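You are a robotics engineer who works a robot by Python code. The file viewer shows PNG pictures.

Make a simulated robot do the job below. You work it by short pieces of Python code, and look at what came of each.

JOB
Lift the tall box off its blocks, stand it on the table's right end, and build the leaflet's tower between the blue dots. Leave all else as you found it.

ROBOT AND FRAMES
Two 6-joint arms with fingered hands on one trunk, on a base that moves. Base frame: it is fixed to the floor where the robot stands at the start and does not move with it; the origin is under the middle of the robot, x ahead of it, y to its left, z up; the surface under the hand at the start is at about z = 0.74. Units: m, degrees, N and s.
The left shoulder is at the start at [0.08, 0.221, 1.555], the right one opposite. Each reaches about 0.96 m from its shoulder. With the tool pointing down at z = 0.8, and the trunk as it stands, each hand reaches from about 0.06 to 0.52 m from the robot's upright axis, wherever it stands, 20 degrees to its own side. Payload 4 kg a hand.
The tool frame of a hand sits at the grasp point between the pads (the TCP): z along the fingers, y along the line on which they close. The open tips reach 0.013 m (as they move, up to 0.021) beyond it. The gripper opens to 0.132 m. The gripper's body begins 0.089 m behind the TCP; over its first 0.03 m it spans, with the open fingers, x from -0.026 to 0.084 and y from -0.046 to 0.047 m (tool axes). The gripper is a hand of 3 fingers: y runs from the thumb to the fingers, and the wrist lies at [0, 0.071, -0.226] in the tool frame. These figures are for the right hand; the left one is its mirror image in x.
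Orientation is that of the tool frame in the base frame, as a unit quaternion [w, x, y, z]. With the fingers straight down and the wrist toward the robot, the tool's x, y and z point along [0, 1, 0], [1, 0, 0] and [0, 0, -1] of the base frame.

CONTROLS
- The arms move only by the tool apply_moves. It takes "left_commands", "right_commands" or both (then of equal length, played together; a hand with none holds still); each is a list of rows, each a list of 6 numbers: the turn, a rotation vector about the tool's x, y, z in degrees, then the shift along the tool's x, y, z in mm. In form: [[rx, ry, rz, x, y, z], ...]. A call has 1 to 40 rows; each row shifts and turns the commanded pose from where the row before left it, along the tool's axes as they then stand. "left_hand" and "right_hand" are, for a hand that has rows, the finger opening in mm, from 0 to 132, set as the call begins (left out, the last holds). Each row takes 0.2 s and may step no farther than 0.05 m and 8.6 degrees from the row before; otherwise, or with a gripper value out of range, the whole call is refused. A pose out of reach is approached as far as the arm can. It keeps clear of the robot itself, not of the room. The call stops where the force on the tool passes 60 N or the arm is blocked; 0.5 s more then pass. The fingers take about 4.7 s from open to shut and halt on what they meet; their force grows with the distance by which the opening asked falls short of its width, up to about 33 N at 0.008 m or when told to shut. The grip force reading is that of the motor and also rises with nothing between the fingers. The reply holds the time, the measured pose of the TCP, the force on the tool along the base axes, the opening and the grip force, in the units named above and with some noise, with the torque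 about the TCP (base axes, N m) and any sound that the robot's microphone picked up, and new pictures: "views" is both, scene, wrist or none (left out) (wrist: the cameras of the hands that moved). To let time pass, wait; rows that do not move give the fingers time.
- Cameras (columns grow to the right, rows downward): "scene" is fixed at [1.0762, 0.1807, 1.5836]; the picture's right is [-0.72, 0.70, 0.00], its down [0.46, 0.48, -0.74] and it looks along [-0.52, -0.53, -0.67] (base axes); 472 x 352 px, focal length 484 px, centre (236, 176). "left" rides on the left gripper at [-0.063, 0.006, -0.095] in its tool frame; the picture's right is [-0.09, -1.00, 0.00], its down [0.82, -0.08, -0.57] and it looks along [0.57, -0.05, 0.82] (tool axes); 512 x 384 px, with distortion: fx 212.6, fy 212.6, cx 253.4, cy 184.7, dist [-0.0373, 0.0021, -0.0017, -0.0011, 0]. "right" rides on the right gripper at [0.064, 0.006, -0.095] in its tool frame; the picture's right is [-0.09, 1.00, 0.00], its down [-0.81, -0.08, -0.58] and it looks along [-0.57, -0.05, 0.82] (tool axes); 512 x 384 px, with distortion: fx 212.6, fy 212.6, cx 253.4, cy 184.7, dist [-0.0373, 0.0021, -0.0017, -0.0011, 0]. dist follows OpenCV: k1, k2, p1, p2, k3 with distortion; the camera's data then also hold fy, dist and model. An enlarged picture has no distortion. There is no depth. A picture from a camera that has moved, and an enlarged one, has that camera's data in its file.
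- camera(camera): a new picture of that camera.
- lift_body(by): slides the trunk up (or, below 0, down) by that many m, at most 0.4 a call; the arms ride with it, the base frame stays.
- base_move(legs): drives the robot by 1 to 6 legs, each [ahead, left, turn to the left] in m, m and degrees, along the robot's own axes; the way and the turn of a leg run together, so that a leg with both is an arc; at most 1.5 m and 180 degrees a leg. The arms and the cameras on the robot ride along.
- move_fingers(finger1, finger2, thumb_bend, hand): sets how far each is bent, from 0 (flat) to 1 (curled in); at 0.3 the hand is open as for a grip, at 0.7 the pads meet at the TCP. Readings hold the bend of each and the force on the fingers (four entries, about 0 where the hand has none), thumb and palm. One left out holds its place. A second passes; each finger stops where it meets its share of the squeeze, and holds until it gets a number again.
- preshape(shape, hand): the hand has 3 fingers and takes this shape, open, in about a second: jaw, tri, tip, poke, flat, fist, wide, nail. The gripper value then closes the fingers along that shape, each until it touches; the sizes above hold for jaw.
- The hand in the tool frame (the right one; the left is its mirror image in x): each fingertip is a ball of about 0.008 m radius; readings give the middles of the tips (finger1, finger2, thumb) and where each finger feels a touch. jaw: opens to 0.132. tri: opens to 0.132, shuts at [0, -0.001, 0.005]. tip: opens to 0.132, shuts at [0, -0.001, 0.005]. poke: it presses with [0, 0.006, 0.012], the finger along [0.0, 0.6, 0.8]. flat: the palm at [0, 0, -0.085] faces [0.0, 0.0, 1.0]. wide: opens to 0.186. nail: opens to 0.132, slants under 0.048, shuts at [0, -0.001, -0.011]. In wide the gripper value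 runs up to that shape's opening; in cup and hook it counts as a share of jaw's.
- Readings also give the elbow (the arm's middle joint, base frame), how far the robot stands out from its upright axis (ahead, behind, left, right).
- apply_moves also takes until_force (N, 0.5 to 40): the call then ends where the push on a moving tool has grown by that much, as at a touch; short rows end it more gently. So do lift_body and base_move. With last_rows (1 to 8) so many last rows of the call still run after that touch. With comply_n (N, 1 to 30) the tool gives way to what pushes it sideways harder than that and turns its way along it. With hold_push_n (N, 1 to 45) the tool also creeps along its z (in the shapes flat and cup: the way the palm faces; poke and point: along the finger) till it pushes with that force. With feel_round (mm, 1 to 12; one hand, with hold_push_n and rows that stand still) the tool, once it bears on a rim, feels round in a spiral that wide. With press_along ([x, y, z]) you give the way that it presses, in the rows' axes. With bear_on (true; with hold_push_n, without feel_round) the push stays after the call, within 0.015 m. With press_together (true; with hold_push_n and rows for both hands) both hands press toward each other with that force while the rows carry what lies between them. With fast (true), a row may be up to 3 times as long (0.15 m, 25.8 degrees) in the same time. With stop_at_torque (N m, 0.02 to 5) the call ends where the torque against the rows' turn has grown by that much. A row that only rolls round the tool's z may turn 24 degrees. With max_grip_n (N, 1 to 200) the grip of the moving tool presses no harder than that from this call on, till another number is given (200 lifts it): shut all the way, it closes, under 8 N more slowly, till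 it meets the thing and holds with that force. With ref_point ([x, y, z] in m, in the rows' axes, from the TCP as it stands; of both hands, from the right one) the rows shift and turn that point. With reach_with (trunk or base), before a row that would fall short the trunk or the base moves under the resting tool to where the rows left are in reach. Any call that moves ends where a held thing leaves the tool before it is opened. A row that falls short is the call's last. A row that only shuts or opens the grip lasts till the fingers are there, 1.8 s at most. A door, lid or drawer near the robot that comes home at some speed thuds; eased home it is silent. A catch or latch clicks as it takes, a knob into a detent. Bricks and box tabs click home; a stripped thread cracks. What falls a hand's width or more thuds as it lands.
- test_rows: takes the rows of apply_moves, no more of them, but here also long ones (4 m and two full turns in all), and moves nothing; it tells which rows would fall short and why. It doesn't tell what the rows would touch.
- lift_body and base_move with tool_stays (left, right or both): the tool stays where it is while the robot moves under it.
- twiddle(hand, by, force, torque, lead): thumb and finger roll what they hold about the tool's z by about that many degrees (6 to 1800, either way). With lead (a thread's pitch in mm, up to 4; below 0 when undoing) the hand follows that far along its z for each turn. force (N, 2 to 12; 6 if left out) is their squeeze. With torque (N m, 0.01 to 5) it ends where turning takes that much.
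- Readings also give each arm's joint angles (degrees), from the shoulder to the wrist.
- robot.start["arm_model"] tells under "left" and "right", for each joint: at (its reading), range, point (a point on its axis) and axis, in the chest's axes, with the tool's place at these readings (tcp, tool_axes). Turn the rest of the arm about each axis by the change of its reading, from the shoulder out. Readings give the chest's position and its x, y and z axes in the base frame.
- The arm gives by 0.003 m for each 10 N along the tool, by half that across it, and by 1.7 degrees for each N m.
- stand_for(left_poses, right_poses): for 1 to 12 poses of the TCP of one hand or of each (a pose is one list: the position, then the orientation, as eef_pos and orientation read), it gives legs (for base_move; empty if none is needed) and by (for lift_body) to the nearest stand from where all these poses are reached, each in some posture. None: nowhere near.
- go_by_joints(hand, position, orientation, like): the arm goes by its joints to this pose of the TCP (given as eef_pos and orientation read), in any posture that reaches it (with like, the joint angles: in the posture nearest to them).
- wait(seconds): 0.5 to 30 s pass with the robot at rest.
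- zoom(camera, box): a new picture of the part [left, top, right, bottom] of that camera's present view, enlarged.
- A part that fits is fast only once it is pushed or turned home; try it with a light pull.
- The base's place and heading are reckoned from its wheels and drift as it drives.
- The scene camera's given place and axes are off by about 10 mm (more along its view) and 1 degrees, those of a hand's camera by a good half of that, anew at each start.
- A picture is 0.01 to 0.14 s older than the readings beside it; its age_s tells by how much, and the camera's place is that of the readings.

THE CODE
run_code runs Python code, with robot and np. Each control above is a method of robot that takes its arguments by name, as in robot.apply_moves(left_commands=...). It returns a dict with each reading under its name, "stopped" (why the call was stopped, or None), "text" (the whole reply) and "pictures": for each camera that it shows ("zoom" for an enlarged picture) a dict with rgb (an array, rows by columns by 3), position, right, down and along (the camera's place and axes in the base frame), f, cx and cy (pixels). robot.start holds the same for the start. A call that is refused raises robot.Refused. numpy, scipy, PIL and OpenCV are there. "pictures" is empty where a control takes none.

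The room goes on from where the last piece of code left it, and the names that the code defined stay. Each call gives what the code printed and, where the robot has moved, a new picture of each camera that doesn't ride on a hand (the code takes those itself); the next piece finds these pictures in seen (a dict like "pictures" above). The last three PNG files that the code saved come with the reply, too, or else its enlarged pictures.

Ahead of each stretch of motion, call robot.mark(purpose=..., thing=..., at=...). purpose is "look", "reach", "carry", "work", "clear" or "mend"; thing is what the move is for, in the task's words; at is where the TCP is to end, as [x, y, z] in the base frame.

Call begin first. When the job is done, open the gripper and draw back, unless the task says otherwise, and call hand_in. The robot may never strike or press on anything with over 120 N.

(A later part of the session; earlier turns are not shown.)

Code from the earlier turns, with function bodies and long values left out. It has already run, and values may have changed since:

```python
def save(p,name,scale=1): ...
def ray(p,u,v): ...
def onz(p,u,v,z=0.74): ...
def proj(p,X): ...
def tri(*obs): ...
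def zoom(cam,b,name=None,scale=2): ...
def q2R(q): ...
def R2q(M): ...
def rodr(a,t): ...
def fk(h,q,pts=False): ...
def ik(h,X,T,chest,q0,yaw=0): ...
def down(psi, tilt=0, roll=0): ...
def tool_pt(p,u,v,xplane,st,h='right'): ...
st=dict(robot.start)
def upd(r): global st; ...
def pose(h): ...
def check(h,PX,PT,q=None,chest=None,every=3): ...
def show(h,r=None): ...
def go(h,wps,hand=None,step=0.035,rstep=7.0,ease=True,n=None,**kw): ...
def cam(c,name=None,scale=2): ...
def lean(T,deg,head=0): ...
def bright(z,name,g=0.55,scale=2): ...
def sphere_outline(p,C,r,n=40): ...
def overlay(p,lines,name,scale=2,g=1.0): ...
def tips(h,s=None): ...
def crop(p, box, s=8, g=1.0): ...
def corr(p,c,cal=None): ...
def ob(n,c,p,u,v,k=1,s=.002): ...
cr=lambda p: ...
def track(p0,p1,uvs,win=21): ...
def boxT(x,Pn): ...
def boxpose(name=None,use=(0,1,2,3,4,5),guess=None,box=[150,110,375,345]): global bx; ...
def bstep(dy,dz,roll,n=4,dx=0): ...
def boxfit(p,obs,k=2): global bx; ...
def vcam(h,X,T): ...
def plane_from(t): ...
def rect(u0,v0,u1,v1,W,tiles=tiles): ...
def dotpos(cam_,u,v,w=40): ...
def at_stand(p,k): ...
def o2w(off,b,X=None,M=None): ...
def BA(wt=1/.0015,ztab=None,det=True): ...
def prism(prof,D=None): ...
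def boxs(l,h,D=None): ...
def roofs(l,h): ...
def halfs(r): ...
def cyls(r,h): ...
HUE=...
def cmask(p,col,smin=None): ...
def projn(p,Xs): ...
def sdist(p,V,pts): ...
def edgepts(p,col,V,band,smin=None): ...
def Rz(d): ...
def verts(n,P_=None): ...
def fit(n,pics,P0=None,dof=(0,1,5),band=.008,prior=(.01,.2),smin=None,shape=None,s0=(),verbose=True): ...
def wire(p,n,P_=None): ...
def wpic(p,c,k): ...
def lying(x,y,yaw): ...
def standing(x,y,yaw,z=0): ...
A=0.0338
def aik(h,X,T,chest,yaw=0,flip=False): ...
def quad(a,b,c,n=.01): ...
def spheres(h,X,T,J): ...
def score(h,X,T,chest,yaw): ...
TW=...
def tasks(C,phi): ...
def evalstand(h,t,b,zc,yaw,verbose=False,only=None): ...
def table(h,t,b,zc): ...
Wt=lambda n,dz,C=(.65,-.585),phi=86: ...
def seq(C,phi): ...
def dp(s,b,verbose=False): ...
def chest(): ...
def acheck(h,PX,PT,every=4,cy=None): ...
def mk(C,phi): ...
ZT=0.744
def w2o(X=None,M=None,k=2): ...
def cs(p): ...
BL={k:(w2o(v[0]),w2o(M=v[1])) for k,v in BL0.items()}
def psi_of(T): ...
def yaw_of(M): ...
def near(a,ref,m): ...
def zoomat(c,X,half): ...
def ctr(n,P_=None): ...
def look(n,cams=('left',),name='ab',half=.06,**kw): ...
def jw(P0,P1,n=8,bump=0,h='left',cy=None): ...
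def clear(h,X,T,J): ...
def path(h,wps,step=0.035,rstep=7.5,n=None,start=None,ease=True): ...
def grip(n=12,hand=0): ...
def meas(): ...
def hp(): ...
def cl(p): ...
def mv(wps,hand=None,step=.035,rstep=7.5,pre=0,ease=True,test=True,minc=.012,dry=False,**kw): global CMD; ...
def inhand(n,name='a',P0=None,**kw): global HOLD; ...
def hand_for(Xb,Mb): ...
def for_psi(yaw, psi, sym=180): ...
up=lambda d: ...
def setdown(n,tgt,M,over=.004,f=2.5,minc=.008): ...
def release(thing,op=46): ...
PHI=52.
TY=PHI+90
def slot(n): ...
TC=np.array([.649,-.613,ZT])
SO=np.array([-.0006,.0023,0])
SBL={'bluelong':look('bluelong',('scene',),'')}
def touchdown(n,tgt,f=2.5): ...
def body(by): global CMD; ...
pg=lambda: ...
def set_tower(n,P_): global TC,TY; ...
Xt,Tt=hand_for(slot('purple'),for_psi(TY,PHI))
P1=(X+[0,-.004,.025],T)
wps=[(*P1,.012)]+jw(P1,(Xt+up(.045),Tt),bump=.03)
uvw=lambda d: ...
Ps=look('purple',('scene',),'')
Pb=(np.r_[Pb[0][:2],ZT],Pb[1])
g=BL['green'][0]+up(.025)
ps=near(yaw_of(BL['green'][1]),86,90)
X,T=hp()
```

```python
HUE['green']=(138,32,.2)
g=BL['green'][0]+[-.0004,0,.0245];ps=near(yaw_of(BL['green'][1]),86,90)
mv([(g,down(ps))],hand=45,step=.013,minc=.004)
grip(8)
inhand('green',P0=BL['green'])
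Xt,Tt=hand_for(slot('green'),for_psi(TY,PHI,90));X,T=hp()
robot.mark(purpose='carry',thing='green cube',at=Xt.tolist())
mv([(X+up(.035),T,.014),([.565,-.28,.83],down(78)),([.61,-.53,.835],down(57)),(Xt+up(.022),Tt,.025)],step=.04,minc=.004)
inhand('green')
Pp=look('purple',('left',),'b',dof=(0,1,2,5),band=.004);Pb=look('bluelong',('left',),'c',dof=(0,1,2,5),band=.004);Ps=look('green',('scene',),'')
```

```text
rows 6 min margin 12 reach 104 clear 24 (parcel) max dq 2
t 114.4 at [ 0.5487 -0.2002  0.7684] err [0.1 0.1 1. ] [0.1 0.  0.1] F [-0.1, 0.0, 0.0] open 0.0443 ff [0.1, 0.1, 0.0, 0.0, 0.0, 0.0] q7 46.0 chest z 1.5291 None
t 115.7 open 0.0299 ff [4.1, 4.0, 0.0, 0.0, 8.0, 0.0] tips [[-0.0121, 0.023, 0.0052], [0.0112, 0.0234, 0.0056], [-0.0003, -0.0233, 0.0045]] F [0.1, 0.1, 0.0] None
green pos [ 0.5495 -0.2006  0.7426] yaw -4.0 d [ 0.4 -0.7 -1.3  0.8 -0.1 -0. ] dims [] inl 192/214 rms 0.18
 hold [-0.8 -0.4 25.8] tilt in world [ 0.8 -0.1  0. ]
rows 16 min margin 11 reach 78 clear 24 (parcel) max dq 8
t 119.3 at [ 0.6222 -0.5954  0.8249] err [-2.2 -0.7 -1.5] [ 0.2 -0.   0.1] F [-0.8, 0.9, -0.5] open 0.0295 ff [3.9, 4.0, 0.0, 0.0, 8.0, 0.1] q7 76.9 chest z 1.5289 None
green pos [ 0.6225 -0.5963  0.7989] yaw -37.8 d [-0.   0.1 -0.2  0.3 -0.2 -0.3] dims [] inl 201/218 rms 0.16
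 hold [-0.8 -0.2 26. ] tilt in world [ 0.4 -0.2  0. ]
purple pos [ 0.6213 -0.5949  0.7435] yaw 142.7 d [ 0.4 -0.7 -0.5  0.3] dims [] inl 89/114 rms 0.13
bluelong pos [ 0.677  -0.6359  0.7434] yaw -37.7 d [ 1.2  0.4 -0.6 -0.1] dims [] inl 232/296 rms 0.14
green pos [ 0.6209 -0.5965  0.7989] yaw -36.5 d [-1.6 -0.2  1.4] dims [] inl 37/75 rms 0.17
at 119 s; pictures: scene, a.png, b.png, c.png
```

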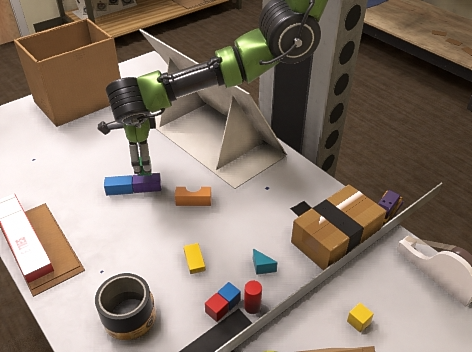

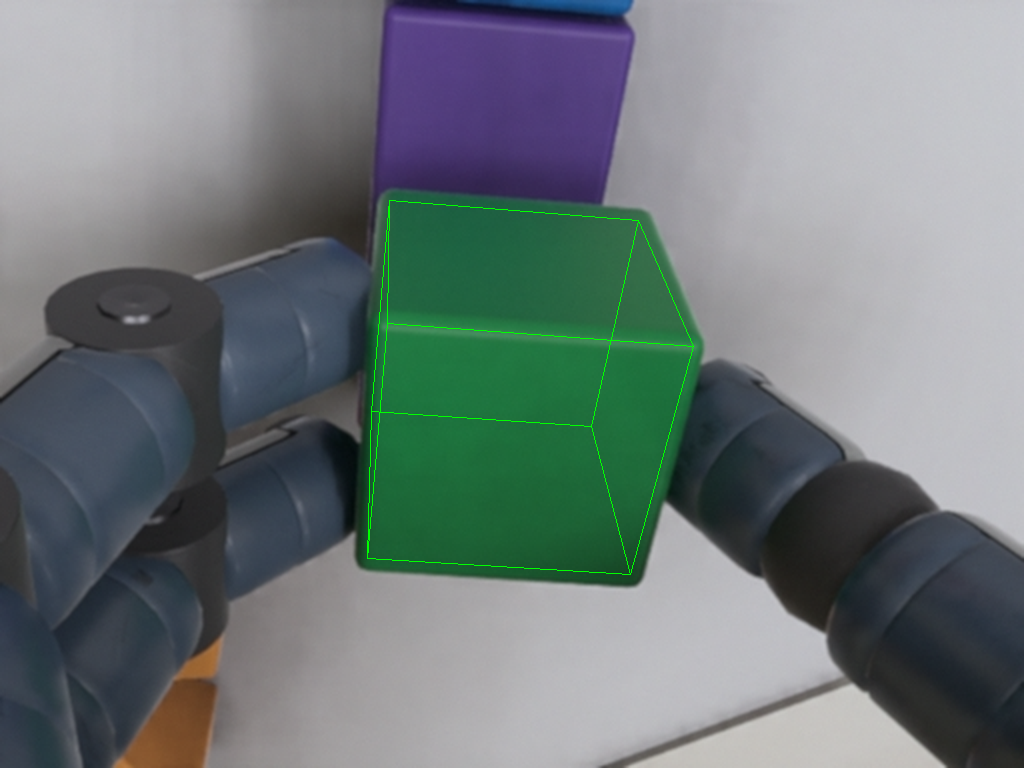

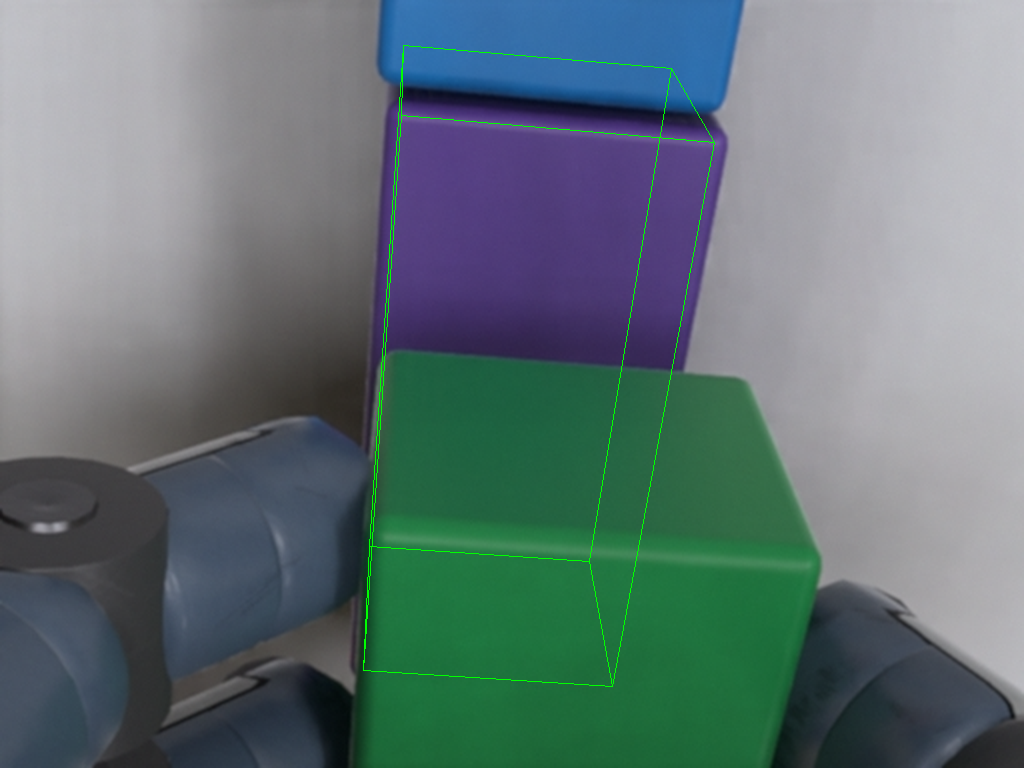

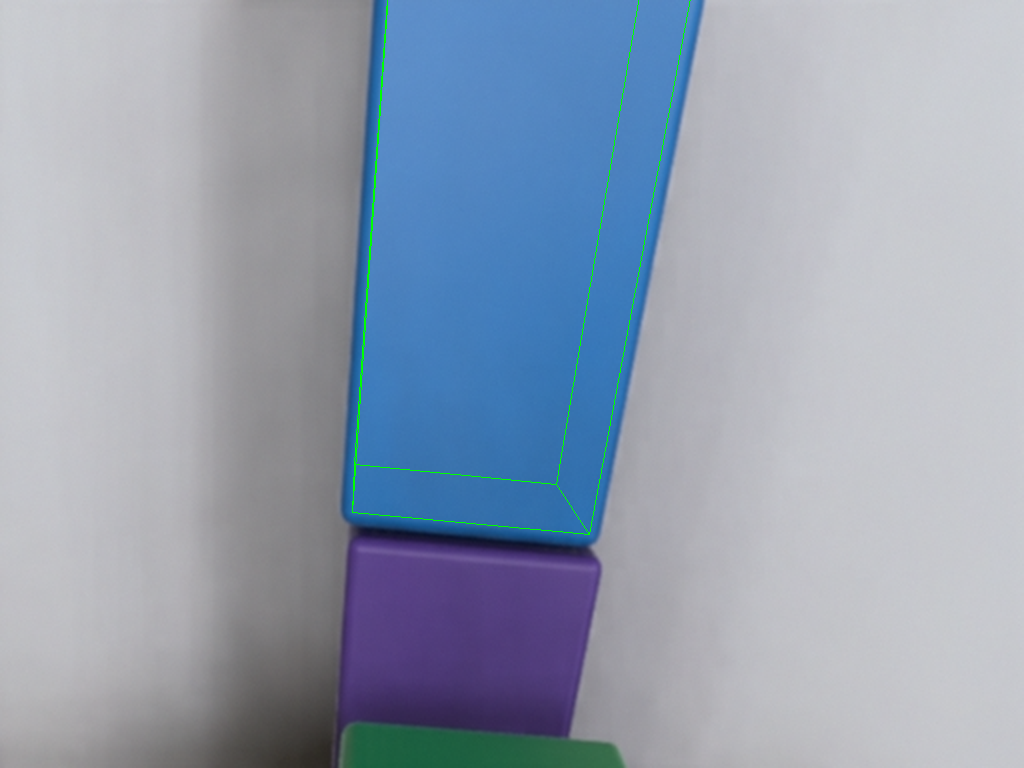

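```python
BL['purple']=(np.r_[Pp[0][:2],ZT],Pp[1]);BL['bluelong']=(np.r_[Pb[0][:2],ZT],Pb[1])
TC=(BL['purple'][0]+BL['bluelong'][0])/2;TY=142.6
REL={n:Rz(TY).T@(BL[n][0]-TC) for n in ('purple','bluelong')}
setdown('green',slot('green'),for_psi(TY,PHI,90))
assert st['stopped']
release('green cube',44)
BL['green']=look('green',dof=(0,1,5));print(uvw(BL['green'][0]-TC))
g=BL['cyl'][0]+up(.052);X,T=hp()
robot.mark(purpose='reach',thing='red cylinder',at=g.tolist())
mv([(X+up(.035),T,.018),([.64,-.48,.855],down(66)),([.672,-.23,.855],down(98)),(g+up(.045),down(105),.03)],hand=56,step=.045)
look('cyl',name='b',dof=(0,1,2));BL['cyl']=look('cyl',name='b',dof=(0,1))
SBL['green']=look('green',('scene',),'c');print(uvw(SBL['green'][0]-SBL['bluelong'][0]))
```

```text
rows 4 min margin 31 reach 65 clear 57 (stand) max dq 2
t 120.5 at [ 0.624  -0.5952  0.8078] err [-0.8 -0.2 -0.1] [ 0.2  0.1 -0.4] F [-0.5, -0.8, -0.9] open 0.0295 ff [4.0, 4.0, 0.0, 0.0, 8.0, 0.0] q7 74.0 chest z 1.5289 None
t 122.2 at [ 0.624  -0.5952  0.8027] err [ 0.8 -0.2  3.9] [ 0.1  0.1 -0.3] F [-0.4, 0.4, 0.5] open 0.0297 ff [4.3, 4.2, 0.0, 0.0, 8.5, 0.0] q7 73.2 chest z 1.5289 stopped in row 6 (left hand): the force on the tool changed by as much as was asked; the commanded pose now lies on the row's line, as far along as the tool got
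block z err mm -1.1
t 123.3 open 0.0435 [0.0, 0.0, 0.0, 0.0, 0.0, 0.1] None
green pos [ 0.6243 -0.5968  0.7778] yaw -36.3 d [ 0.2 -0.5  1.1] dims [] inl 210/230 rms 0.27
[31.   0.3 33.8]
rows 15 min margin 20 reach 61 clear 38 (rail) max dq 7
t 126.9 at [ 0.6772 -0.1689  0.8405] err [ 1.9  1.1 -0.8] [-0.2  0.3  0. ] F [-0.6, -0.7, 0.4] open 0.0552 ff [0.0, 0.0, 0.1, 0.0, 0.0, 0.0] q7 71.6 chest z 1.5288 None
cyl pos [ 0.6774 -0.1711  0.7446] yaw 0.3 d [ 1.2 -1.7  0.7] dims [] inl 118/159 rms 0.10
cyl pos [ 0.677  -0.1714  0.7439] yaw 0.3 d [ 0.8 -2. ] dims [] inl 120/161 rms 0.13
green pos [ 0.6245 -0.5948  0.7778] yaw -36.8 d [ 0.2  2.  -0.5] dims [] inl 109/127 rms 0.15
[65.  -0.7 33.8]
at 127 s; pictures: scene, a.png, b.png, c.png
```

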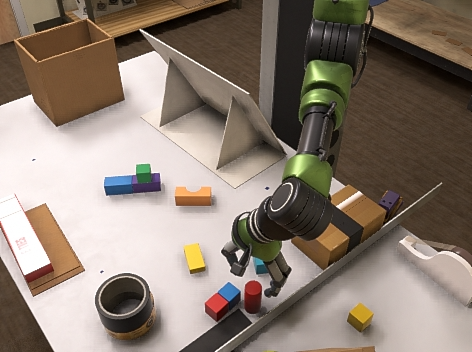

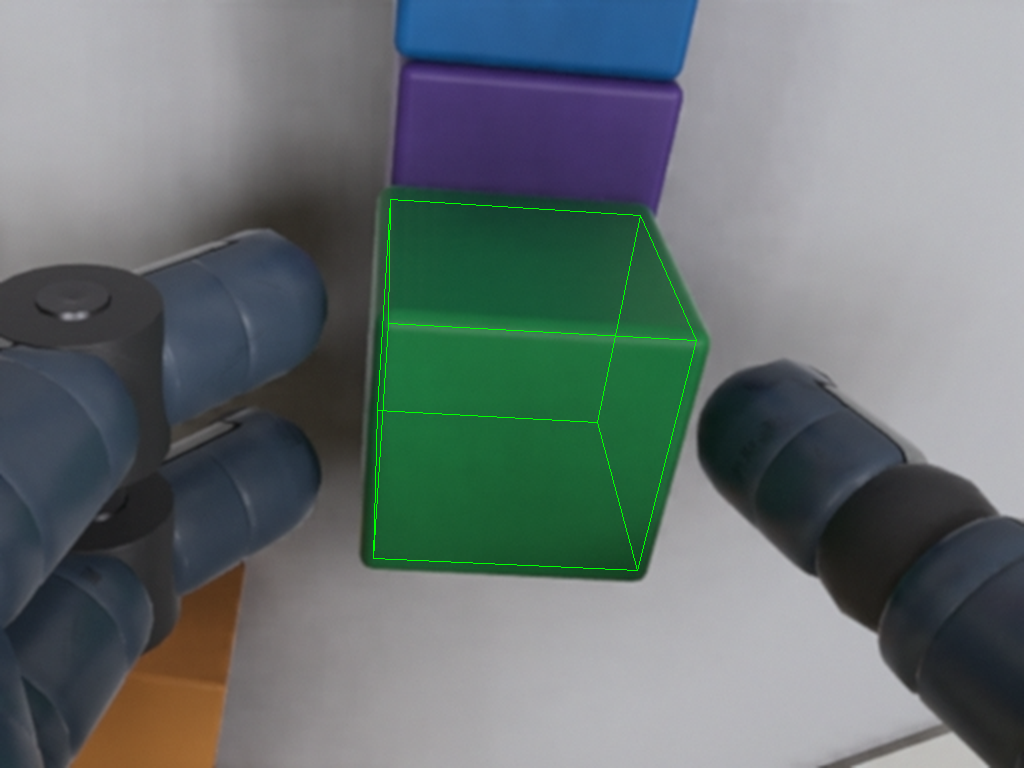

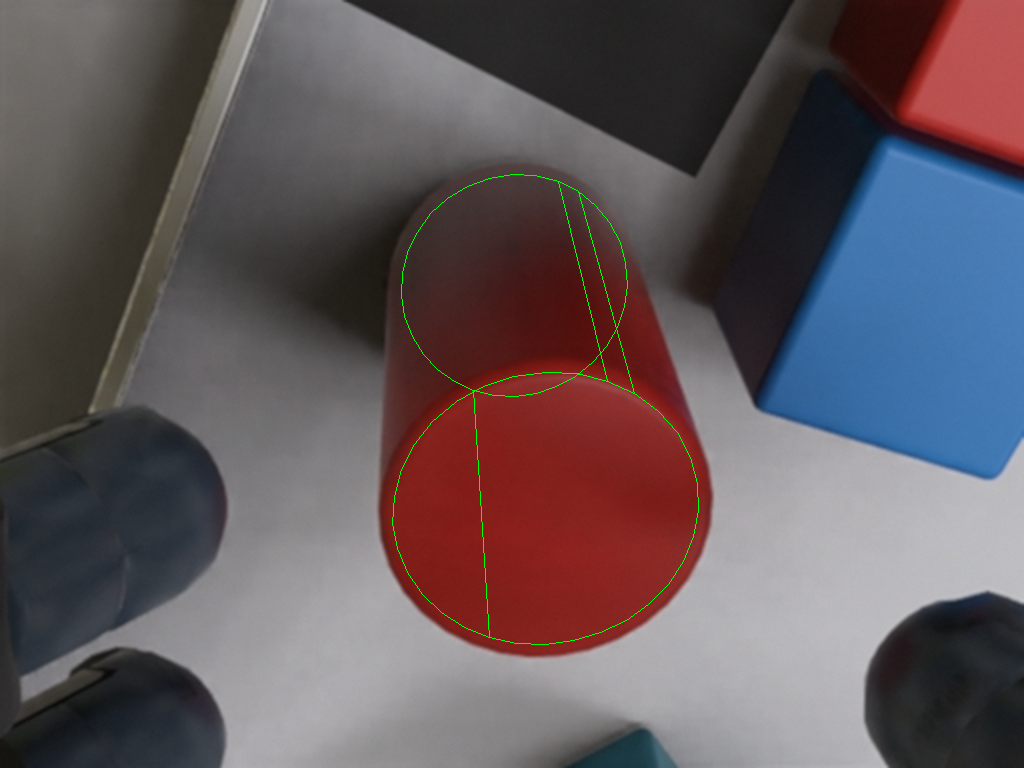

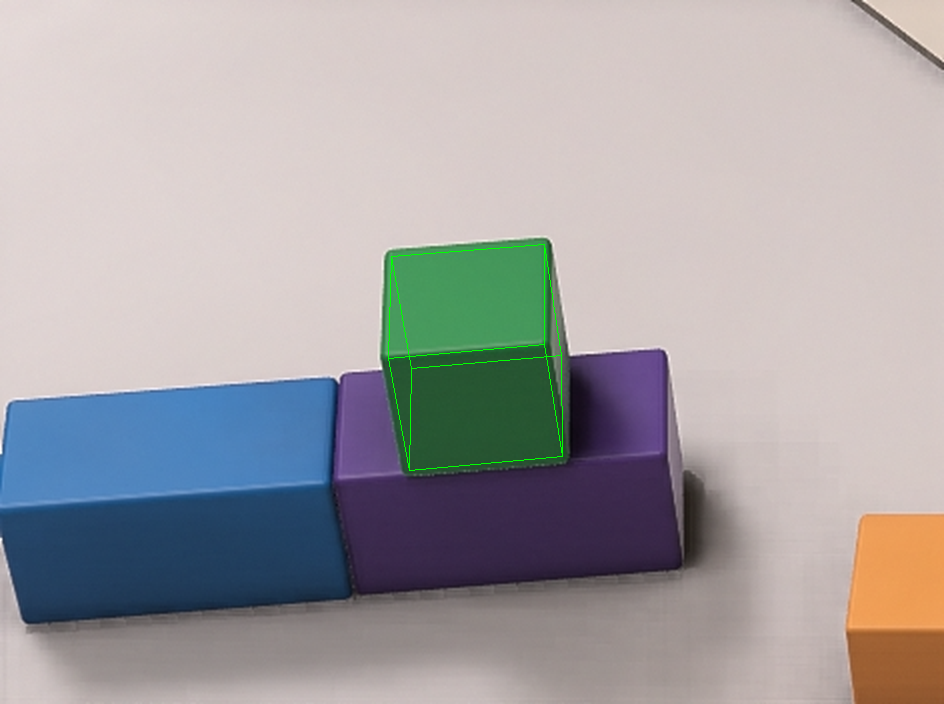

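```python
HUE['red']=(358,16,.25)
T=down(105);g=BL['cyl'][0]+up(.052)-.0015*T[:,1]
mv([(g,T)],hand=44,step=.013)
grip(8)
inhand('cyl',P0=(BL['cyl'][0],Rz(15)))
Xt,Tt=hand_for(slot('cyl'),for_psi(TY,PHI,90));X,T=hp()
robot.mark(purpose='carry',thing='red cylinder',at=Xt.tolist())
mv([(X+up(.045),T,.014),([.67,-.27,.86],down(92)),([.672,-.56,.86],down(59)),(Xt+up(.02),Tt,.025)],step=.04)
inhand('cyl')
Pb=look('bluelong',('left',),'b',dof=(0,1,2,5),band=.004);Pg=look('green',('left',),'c',dof=(0,1,2,5),band=.004);Ps=look('cyl',('scene',),'',dof=(0,1))
print('scene',uvw(Ps[0]-SBL['bluelong'][0]),'hand',uvw(BL['cyl'][0]-Pb[0]))
```

```text
rows 6 min margin 22 reach 68 clear -1 (rail) max dq 3
Traceback (most recent call last):
  File "code70", line 4, in <module>
    mv([(g,T)],hand=44,step=.013)
    ~~^^^^^^^^^^^^^^^^^^^^^^^^^^^
  File "code56", line 16, in mv
    assert dry or min(s[4] for s in out)>minc
           ^^^^^^^^^^^^^^^^^^^^^^^^^^^^^^^^^^
AssertionError
at 127 s; pictures: scene
```

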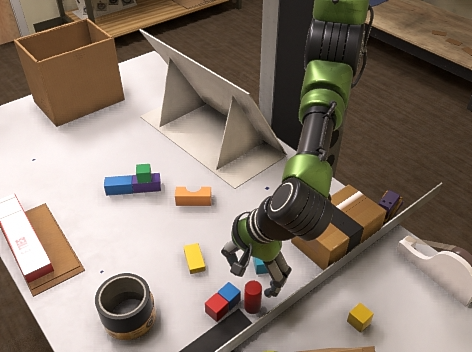

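```python
T=down(105);g=BL['cyl'][0]+up(.059)-.0015*T[:,1]
mv([(g,T)],hand=44,step=.013,minc=.003)
grip(8)
inhand('cyl',P0=(BL['cyl'][0],Rz(15)))
Xt,Tt=hand_for(slot('cyl'),for_psi(TY,PHI,90));X,T=hp()
robot.mark(purpose='carry',thing='red cylinder',at=Xt.tolist())
mv([(X+up(.042),T,.014),([.67,-.27,.865],down(92)),([.672,-.56,.866],down(59)),(Xt+up(.02),Tt,.025)],step=.04,minc=.003)
inhand('cyl')
Pb=look('bluelong',('left',),'b',dof=(0,1,2,5),band=.004);Pg=look('green',('left',),'c',dof=(0,1,2,5),band=.004);Ps=look('cyl',('scene',),'',dof=(0,1))
print('scene',uvw(Ps[0]-SBL['bluelong'][0]),'hand',uvw(BL['cyl'][0]-Pb[0]))
```

```text
rows 5 min margin 22 reach 73 clear 4 (rail) max dq 3
t 128.8 at [ 0.6774 -0.1728  0.8029] err [ 1.8 -0.2  0.8] [ 0.2 -0.  -0. ] F [-0.4, 0.1, -0.2] open 0.0447 ff [0.1, 0.1, 0.0, 0.0, 0.1, 0.1] q7 67.7 chest z 1.5288 None
t 130.6 open 0.0279 ff [2.5, 2.5, 0.0, 0.0, 5.0, 0.1] tips [[-0.0125, 0.0211, 0.0052], [0.0119, 0.0211, 0.0047], [0.0002, -0.023, 0.0045]] F [0.9, -0.5, -0.4] None
cyl pos [ 0.6765 -0.172   0.7447] yaw 15.0 d [ 0.6 -0.7  0.8  0.1  1.8  0. ] dims [] inl 162/245 rms 0.21
 hold [ 0.6  1.  58.2] tilt in world [ 0.1  1.8 -0. ]
rows 18 min margin 18 reach 60 clear 4 (rail) max dq 6
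t 134.8 at [ 0.6724 -0.6346  0.8557] err [-1.1 -0.9 -0.6] [0.2 0.  0.2] F [-0.8, -0.7, -1.0] open 0.0283 ff [3.6, 3.5, 0.1, 0.1, 7.0, 0.1] q7 77.8 chest z 1.528 None
cyl pos [ 0.6739 -0.6353  0.798 ] yaw -37.4 d [ 0.3 -0.2  0.5 -0.5 -0.  -0.1] dims [] inl 181/219 rms 0.14
 hold [ 0.1  0.8 57.8] tilt in world [-0.4 -0.   0. ]
bluelong pos [ 0.6753 -0.6359  0.7437] yaw -37.5 d [-1.7  0.  -0.3  0.1] dims [] inl 109/126 rms 0.11
green pos [ 0.6243 -0.5958  0.777 ] yaw -37.2 d [-0.   1.  -0.8 -1. ] dims [] inl 89/97 rms 0.09
cyl pos [ 0.6739 -0.6332  0.798 ] yaw -37.4 d [-0.1  2.2] dims [] inl 96/153 rms 0.31
scene [ 2.5 -0.2 54. ] hand [ 1.5  0.4 54.3]
at 135 s; pictures: scene, a.png, b.png, c.png
```

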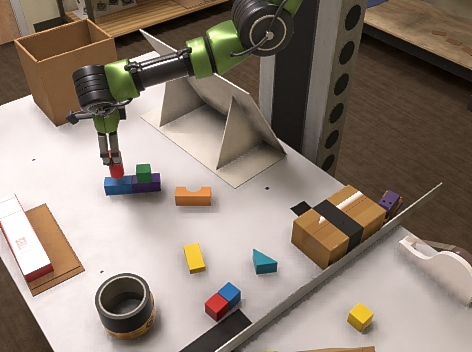

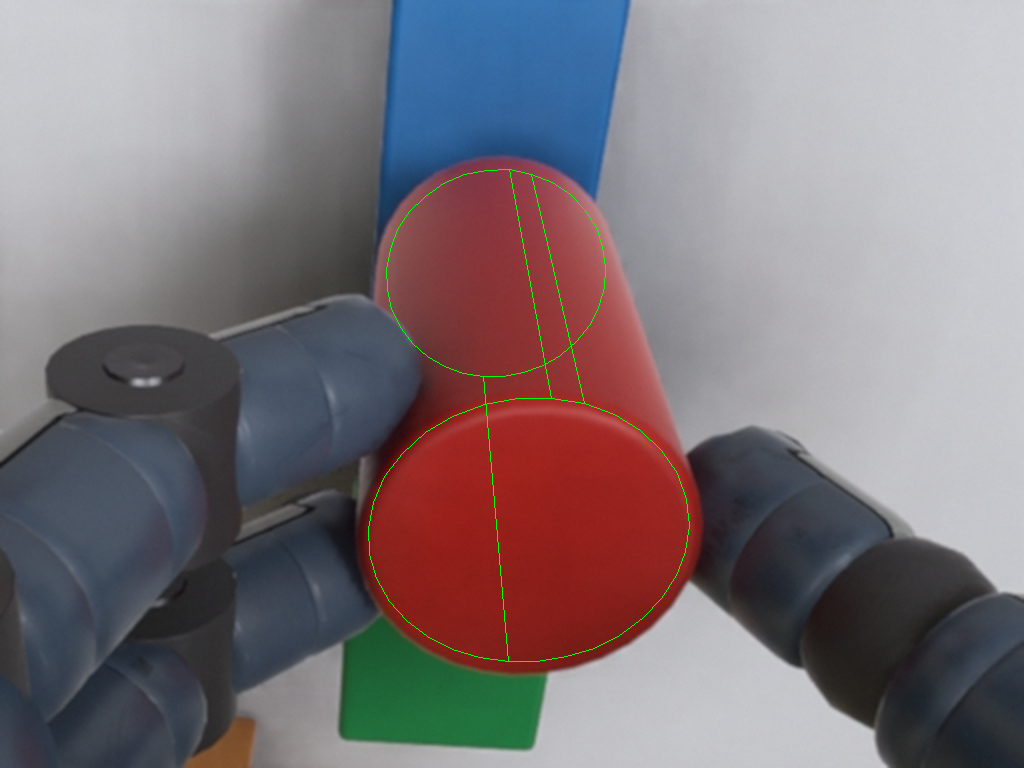

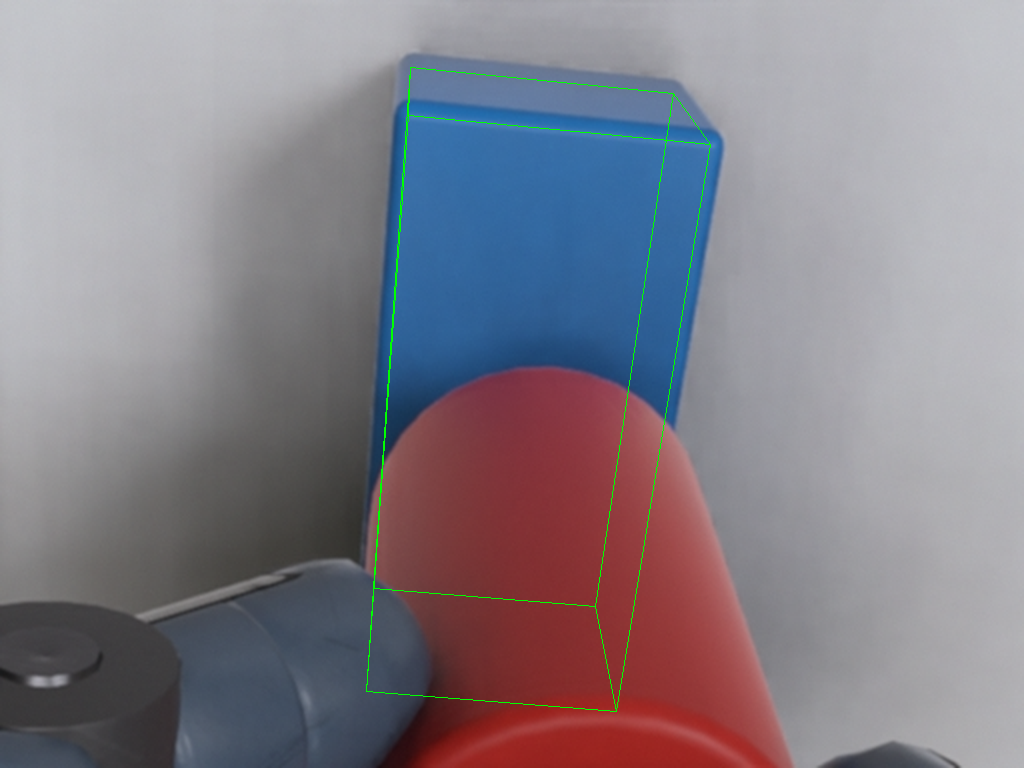

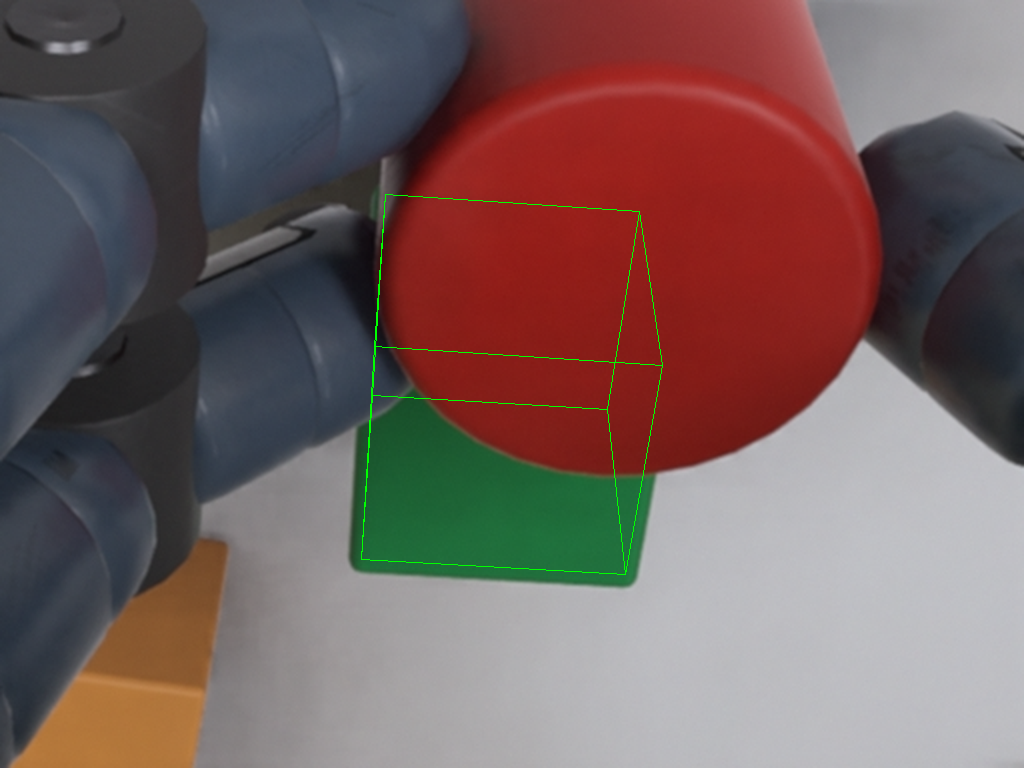

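```python
tgt=np.r_[Pb[0][:2],ZT+A]+Rz(TY)@[.0025,.0003,0]
setdown('cyl',tgt,for_psi(TY,PHI,90),f=2.2)
assert st['stopped']
release('red cylinder',46)
g=BL['yellow'][0]+up(.0245);X,T=hp();ps=near(yaw_of(BL['yellow'][1]),177,90)
robot.mark(purpose='reach',thing='yellow cube',at=g.tolist())
mv([(X+up(.04),T,.016),([.66,-.5,.885],down(72)),([.60,-.25,.87],down(122)),([.558,-.07,.845],down(166)),(g+up(.04),down(ps),.03)],hand=54,step=.045)
look('yellow',dof=(0,1,2,5));BL['yellow']=look('yellow')
SBL['cyl']=look('cyl',('scene',),'c',dof=(0,1));print(uvw(SBL['cyl'][0]-SBL['bluelong'][0]))
```

```text
rows 4 min margin 31 reach 51 clear 89 (stand) max dq 2
t 136.3 at [ 0.6717 -0.6343  0.8396] err [ 0.4 -0.9  0.3] [ 0.1 -0.2 -0.3] F [-0.2, -0.6, -0.9] open 0.0283 ff [3.6, 3.3, 0.1, 0.0, 7.0, 0.0] q7 75.6 chest z 1.528 None
t 137.7 at [ 0.6717 -0.6343  0.8368] err [ 0.2 -1.9  6.2] [ 0.1 -0.2 -0.3] F [-0.4, 0.5, -0.2] open 0.0283 ff [3.9, 3.7, 0.1, 0.0, 7.2, 0.0] q7 75.3 chest z 1.528 stopped in row 4 (left hand): the force on the tool changed by as much as was asked; the commanded pose now lies on the row's line, as far along as the tool got
block z err mm 1.2
t 138.9 open 0.0454 [0.0, 0.0, 0.1, 0.0, 0.1, 0.0] None
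rows 23 min margin 25 reach 49 clear 28 (parcel) max dq 8
t 144.1 at [ 0.554  -0.0009  0.8086] err [4.3 1.6 0.4] [0.1 0.1 0. ] F [0.7, 0.4, -0.6] open 0.0544 ff [0.0, 0.1, 0.0, 0.0, 0.0, 0.0] q7 101.8 chest z 1.5293 None
yellow pos [ 0.5521 -0.0025  0.7433] yaw -2.9 d [ 0.3 -0.8 -0.7  0. ] dims [] inl 207/221 rms 0.12
yellow pos [ 0.552  -0.0022  0.7439] yaw -2.9 d [ 0.2 -0.5  0. ] dims [] inl 207/223 rms 0.17
cyl pos [ 0.6721 -0.6336  0.7778] yaw -37.4 d [-1.1  1. ] dims [] inl 134/147 rms 0.16
[ 3.6  1.2 33.8]
at 144 s; pictures: scene, a.png, c.png
```

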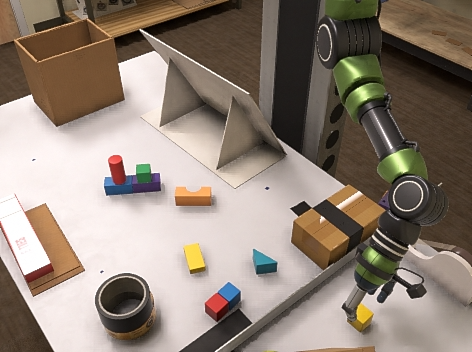

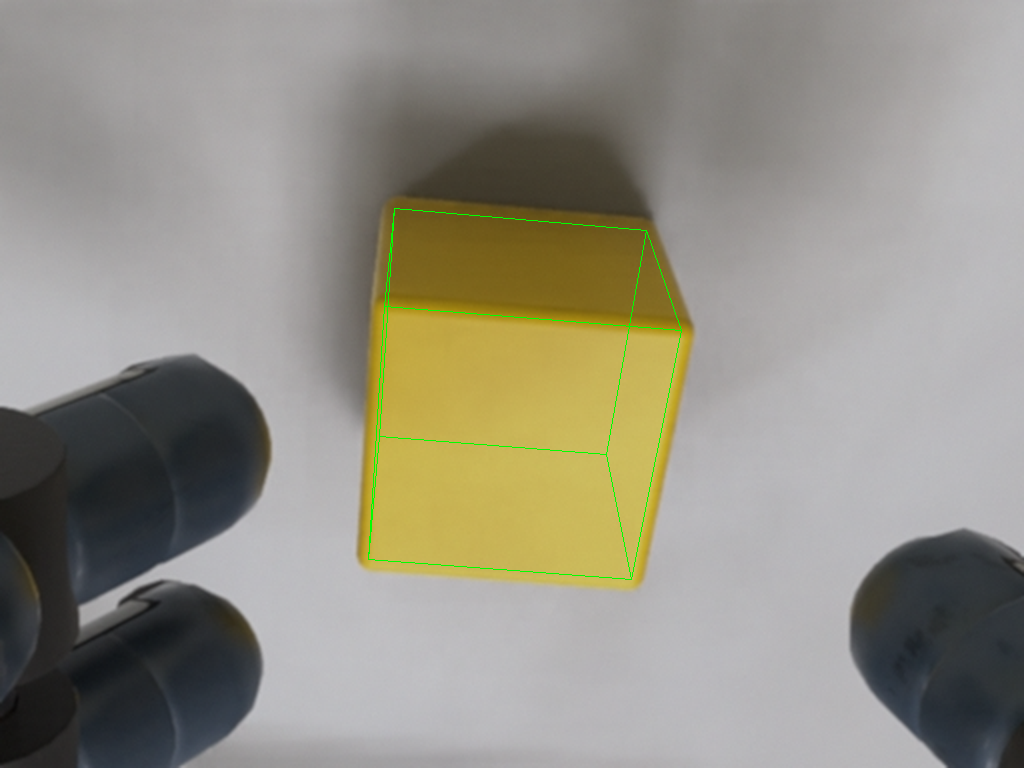

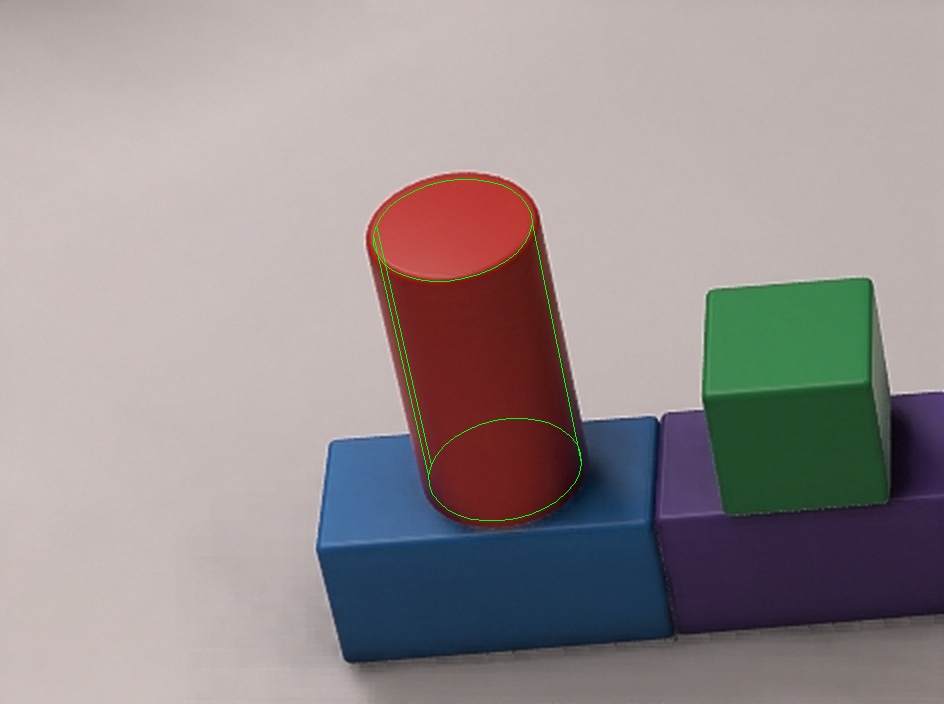

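```python
g=BL['yellow'][0]+up(.0245);ps=near(yaw_of(BL['yellow'][1]),177,90)
mv([(g,down(ps))],hand=45,step=.013)
grip(8)
inhand('yellow',P0=BL['yellow'])
Xt,Tt=hand_for(slot('yellow'),for_psi(TY,PHI,90));X,T=hp()
robot.mark(purpose='carry',thing='yellow cube',at=Xt.tolist())
mv([(X+up(.03),T,.014),([.56,-.07,.85],down(166)),([.60,-.27,.87],down(120)),([.615,-.53,.872],down(63)),(Xt+up(.022),Tt,.025)],step=.04)
inhand('yellow')
Pg=look('green',('left',),'b',dof=(0,1,2,5),band=.004);Pc=look('cyl',('left',),'c',dof=(0,1,2),band=.004);Ps=look('yellow',('scene',),'')
print('scene',uvw(Ps[0]-SBL['green'][0]),'hand',uvw(BL['yellow'][0]-Pg[0]),'green-cyl',uvw(Pg[0]-Pc[0]))
```

```text
rows 6 min margin 47 reach 77 clear 46 (lbox) max dq 3
t 145.8 at [ 0.552  -0.0022  0.7684] err [ 1.6 -1.3  0.5] [ 0.   0.1 -0. ] F [-0.1, 0.7, 0.0] open 0.0459 ff [0.1, 0.0, 0.0, 0.0, 0.0, 0.0] q7 95.8 chest z 1.5293 None
t 147.2 open 0.0323 ff [3.5, 3.2, 0.0, 0.1, 6.7, 0.0] tips [[-0.0119, 0.0216, 0.0051], [0.0121, 0.023, 0.0048], [0.0002, -0.0239, 0.0032]] F [-0.1, -0.1, 0.3] None
yellow pos [ 0.5536 -0.0021  0.7433] yaw -3.6 d [ 1.5  0.1 -0.6  0.1 -0.2 -0.7] dims [] inl 178/221 rms 0.13
 hold [-0.2 -1.6 25.1] tilt in world [ 0.1 -0.2  0. ]
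rows 23 min margin 25 reach 77 clear 33 (parcel) max dq 8
t 152.4 at [ 0.6238 -0.5952  0.8582] err [-2.4 -0.3 -1. ] [ 0.2  0.  -0.3] F [0.1, 0.0, 0.0] open 0.0323 ff [3.5, 3.4, 0.0, 0.1, 6.9, 0.0] q7 81.8 chest z 1.5285 None
yellow pos [ 0.6227 -0.5964  0.8327] yaw -127.8 d [-0.2  0.  -0.3  0.1  0.1 -0.2] dims [] inl 211/212 rms 0.13
 hold [ 0.  -1.7 25.4] tilt in world [ 0.2  0.1 -0. ]
green pos [ 0.6258 -0.5957  0.7776] yaw -37.6 d [ 1.5  1.1 -0.2 -1.3] dims [] inl 108/146 rms 0.17
cyl pos [ 0.6744 -0.6344  0.7807] yaw -37.4 d [1.2 0.2 2.9] dims [] inl 165/182 rms 0.16
yellow pos [ 0.6211 -0.5952  0.8327] yaw -126.9 d [-1.6  1.1  0.8] dims [] inl 38/81 rms 0.23
scene [ 2.5  2.4 54.9] hand [ 2.1  2.4 55.2] green-cyl [62.  -1.3 -3.2]
at 152 s; pictures: scene, a.png, b.png, c.png
```

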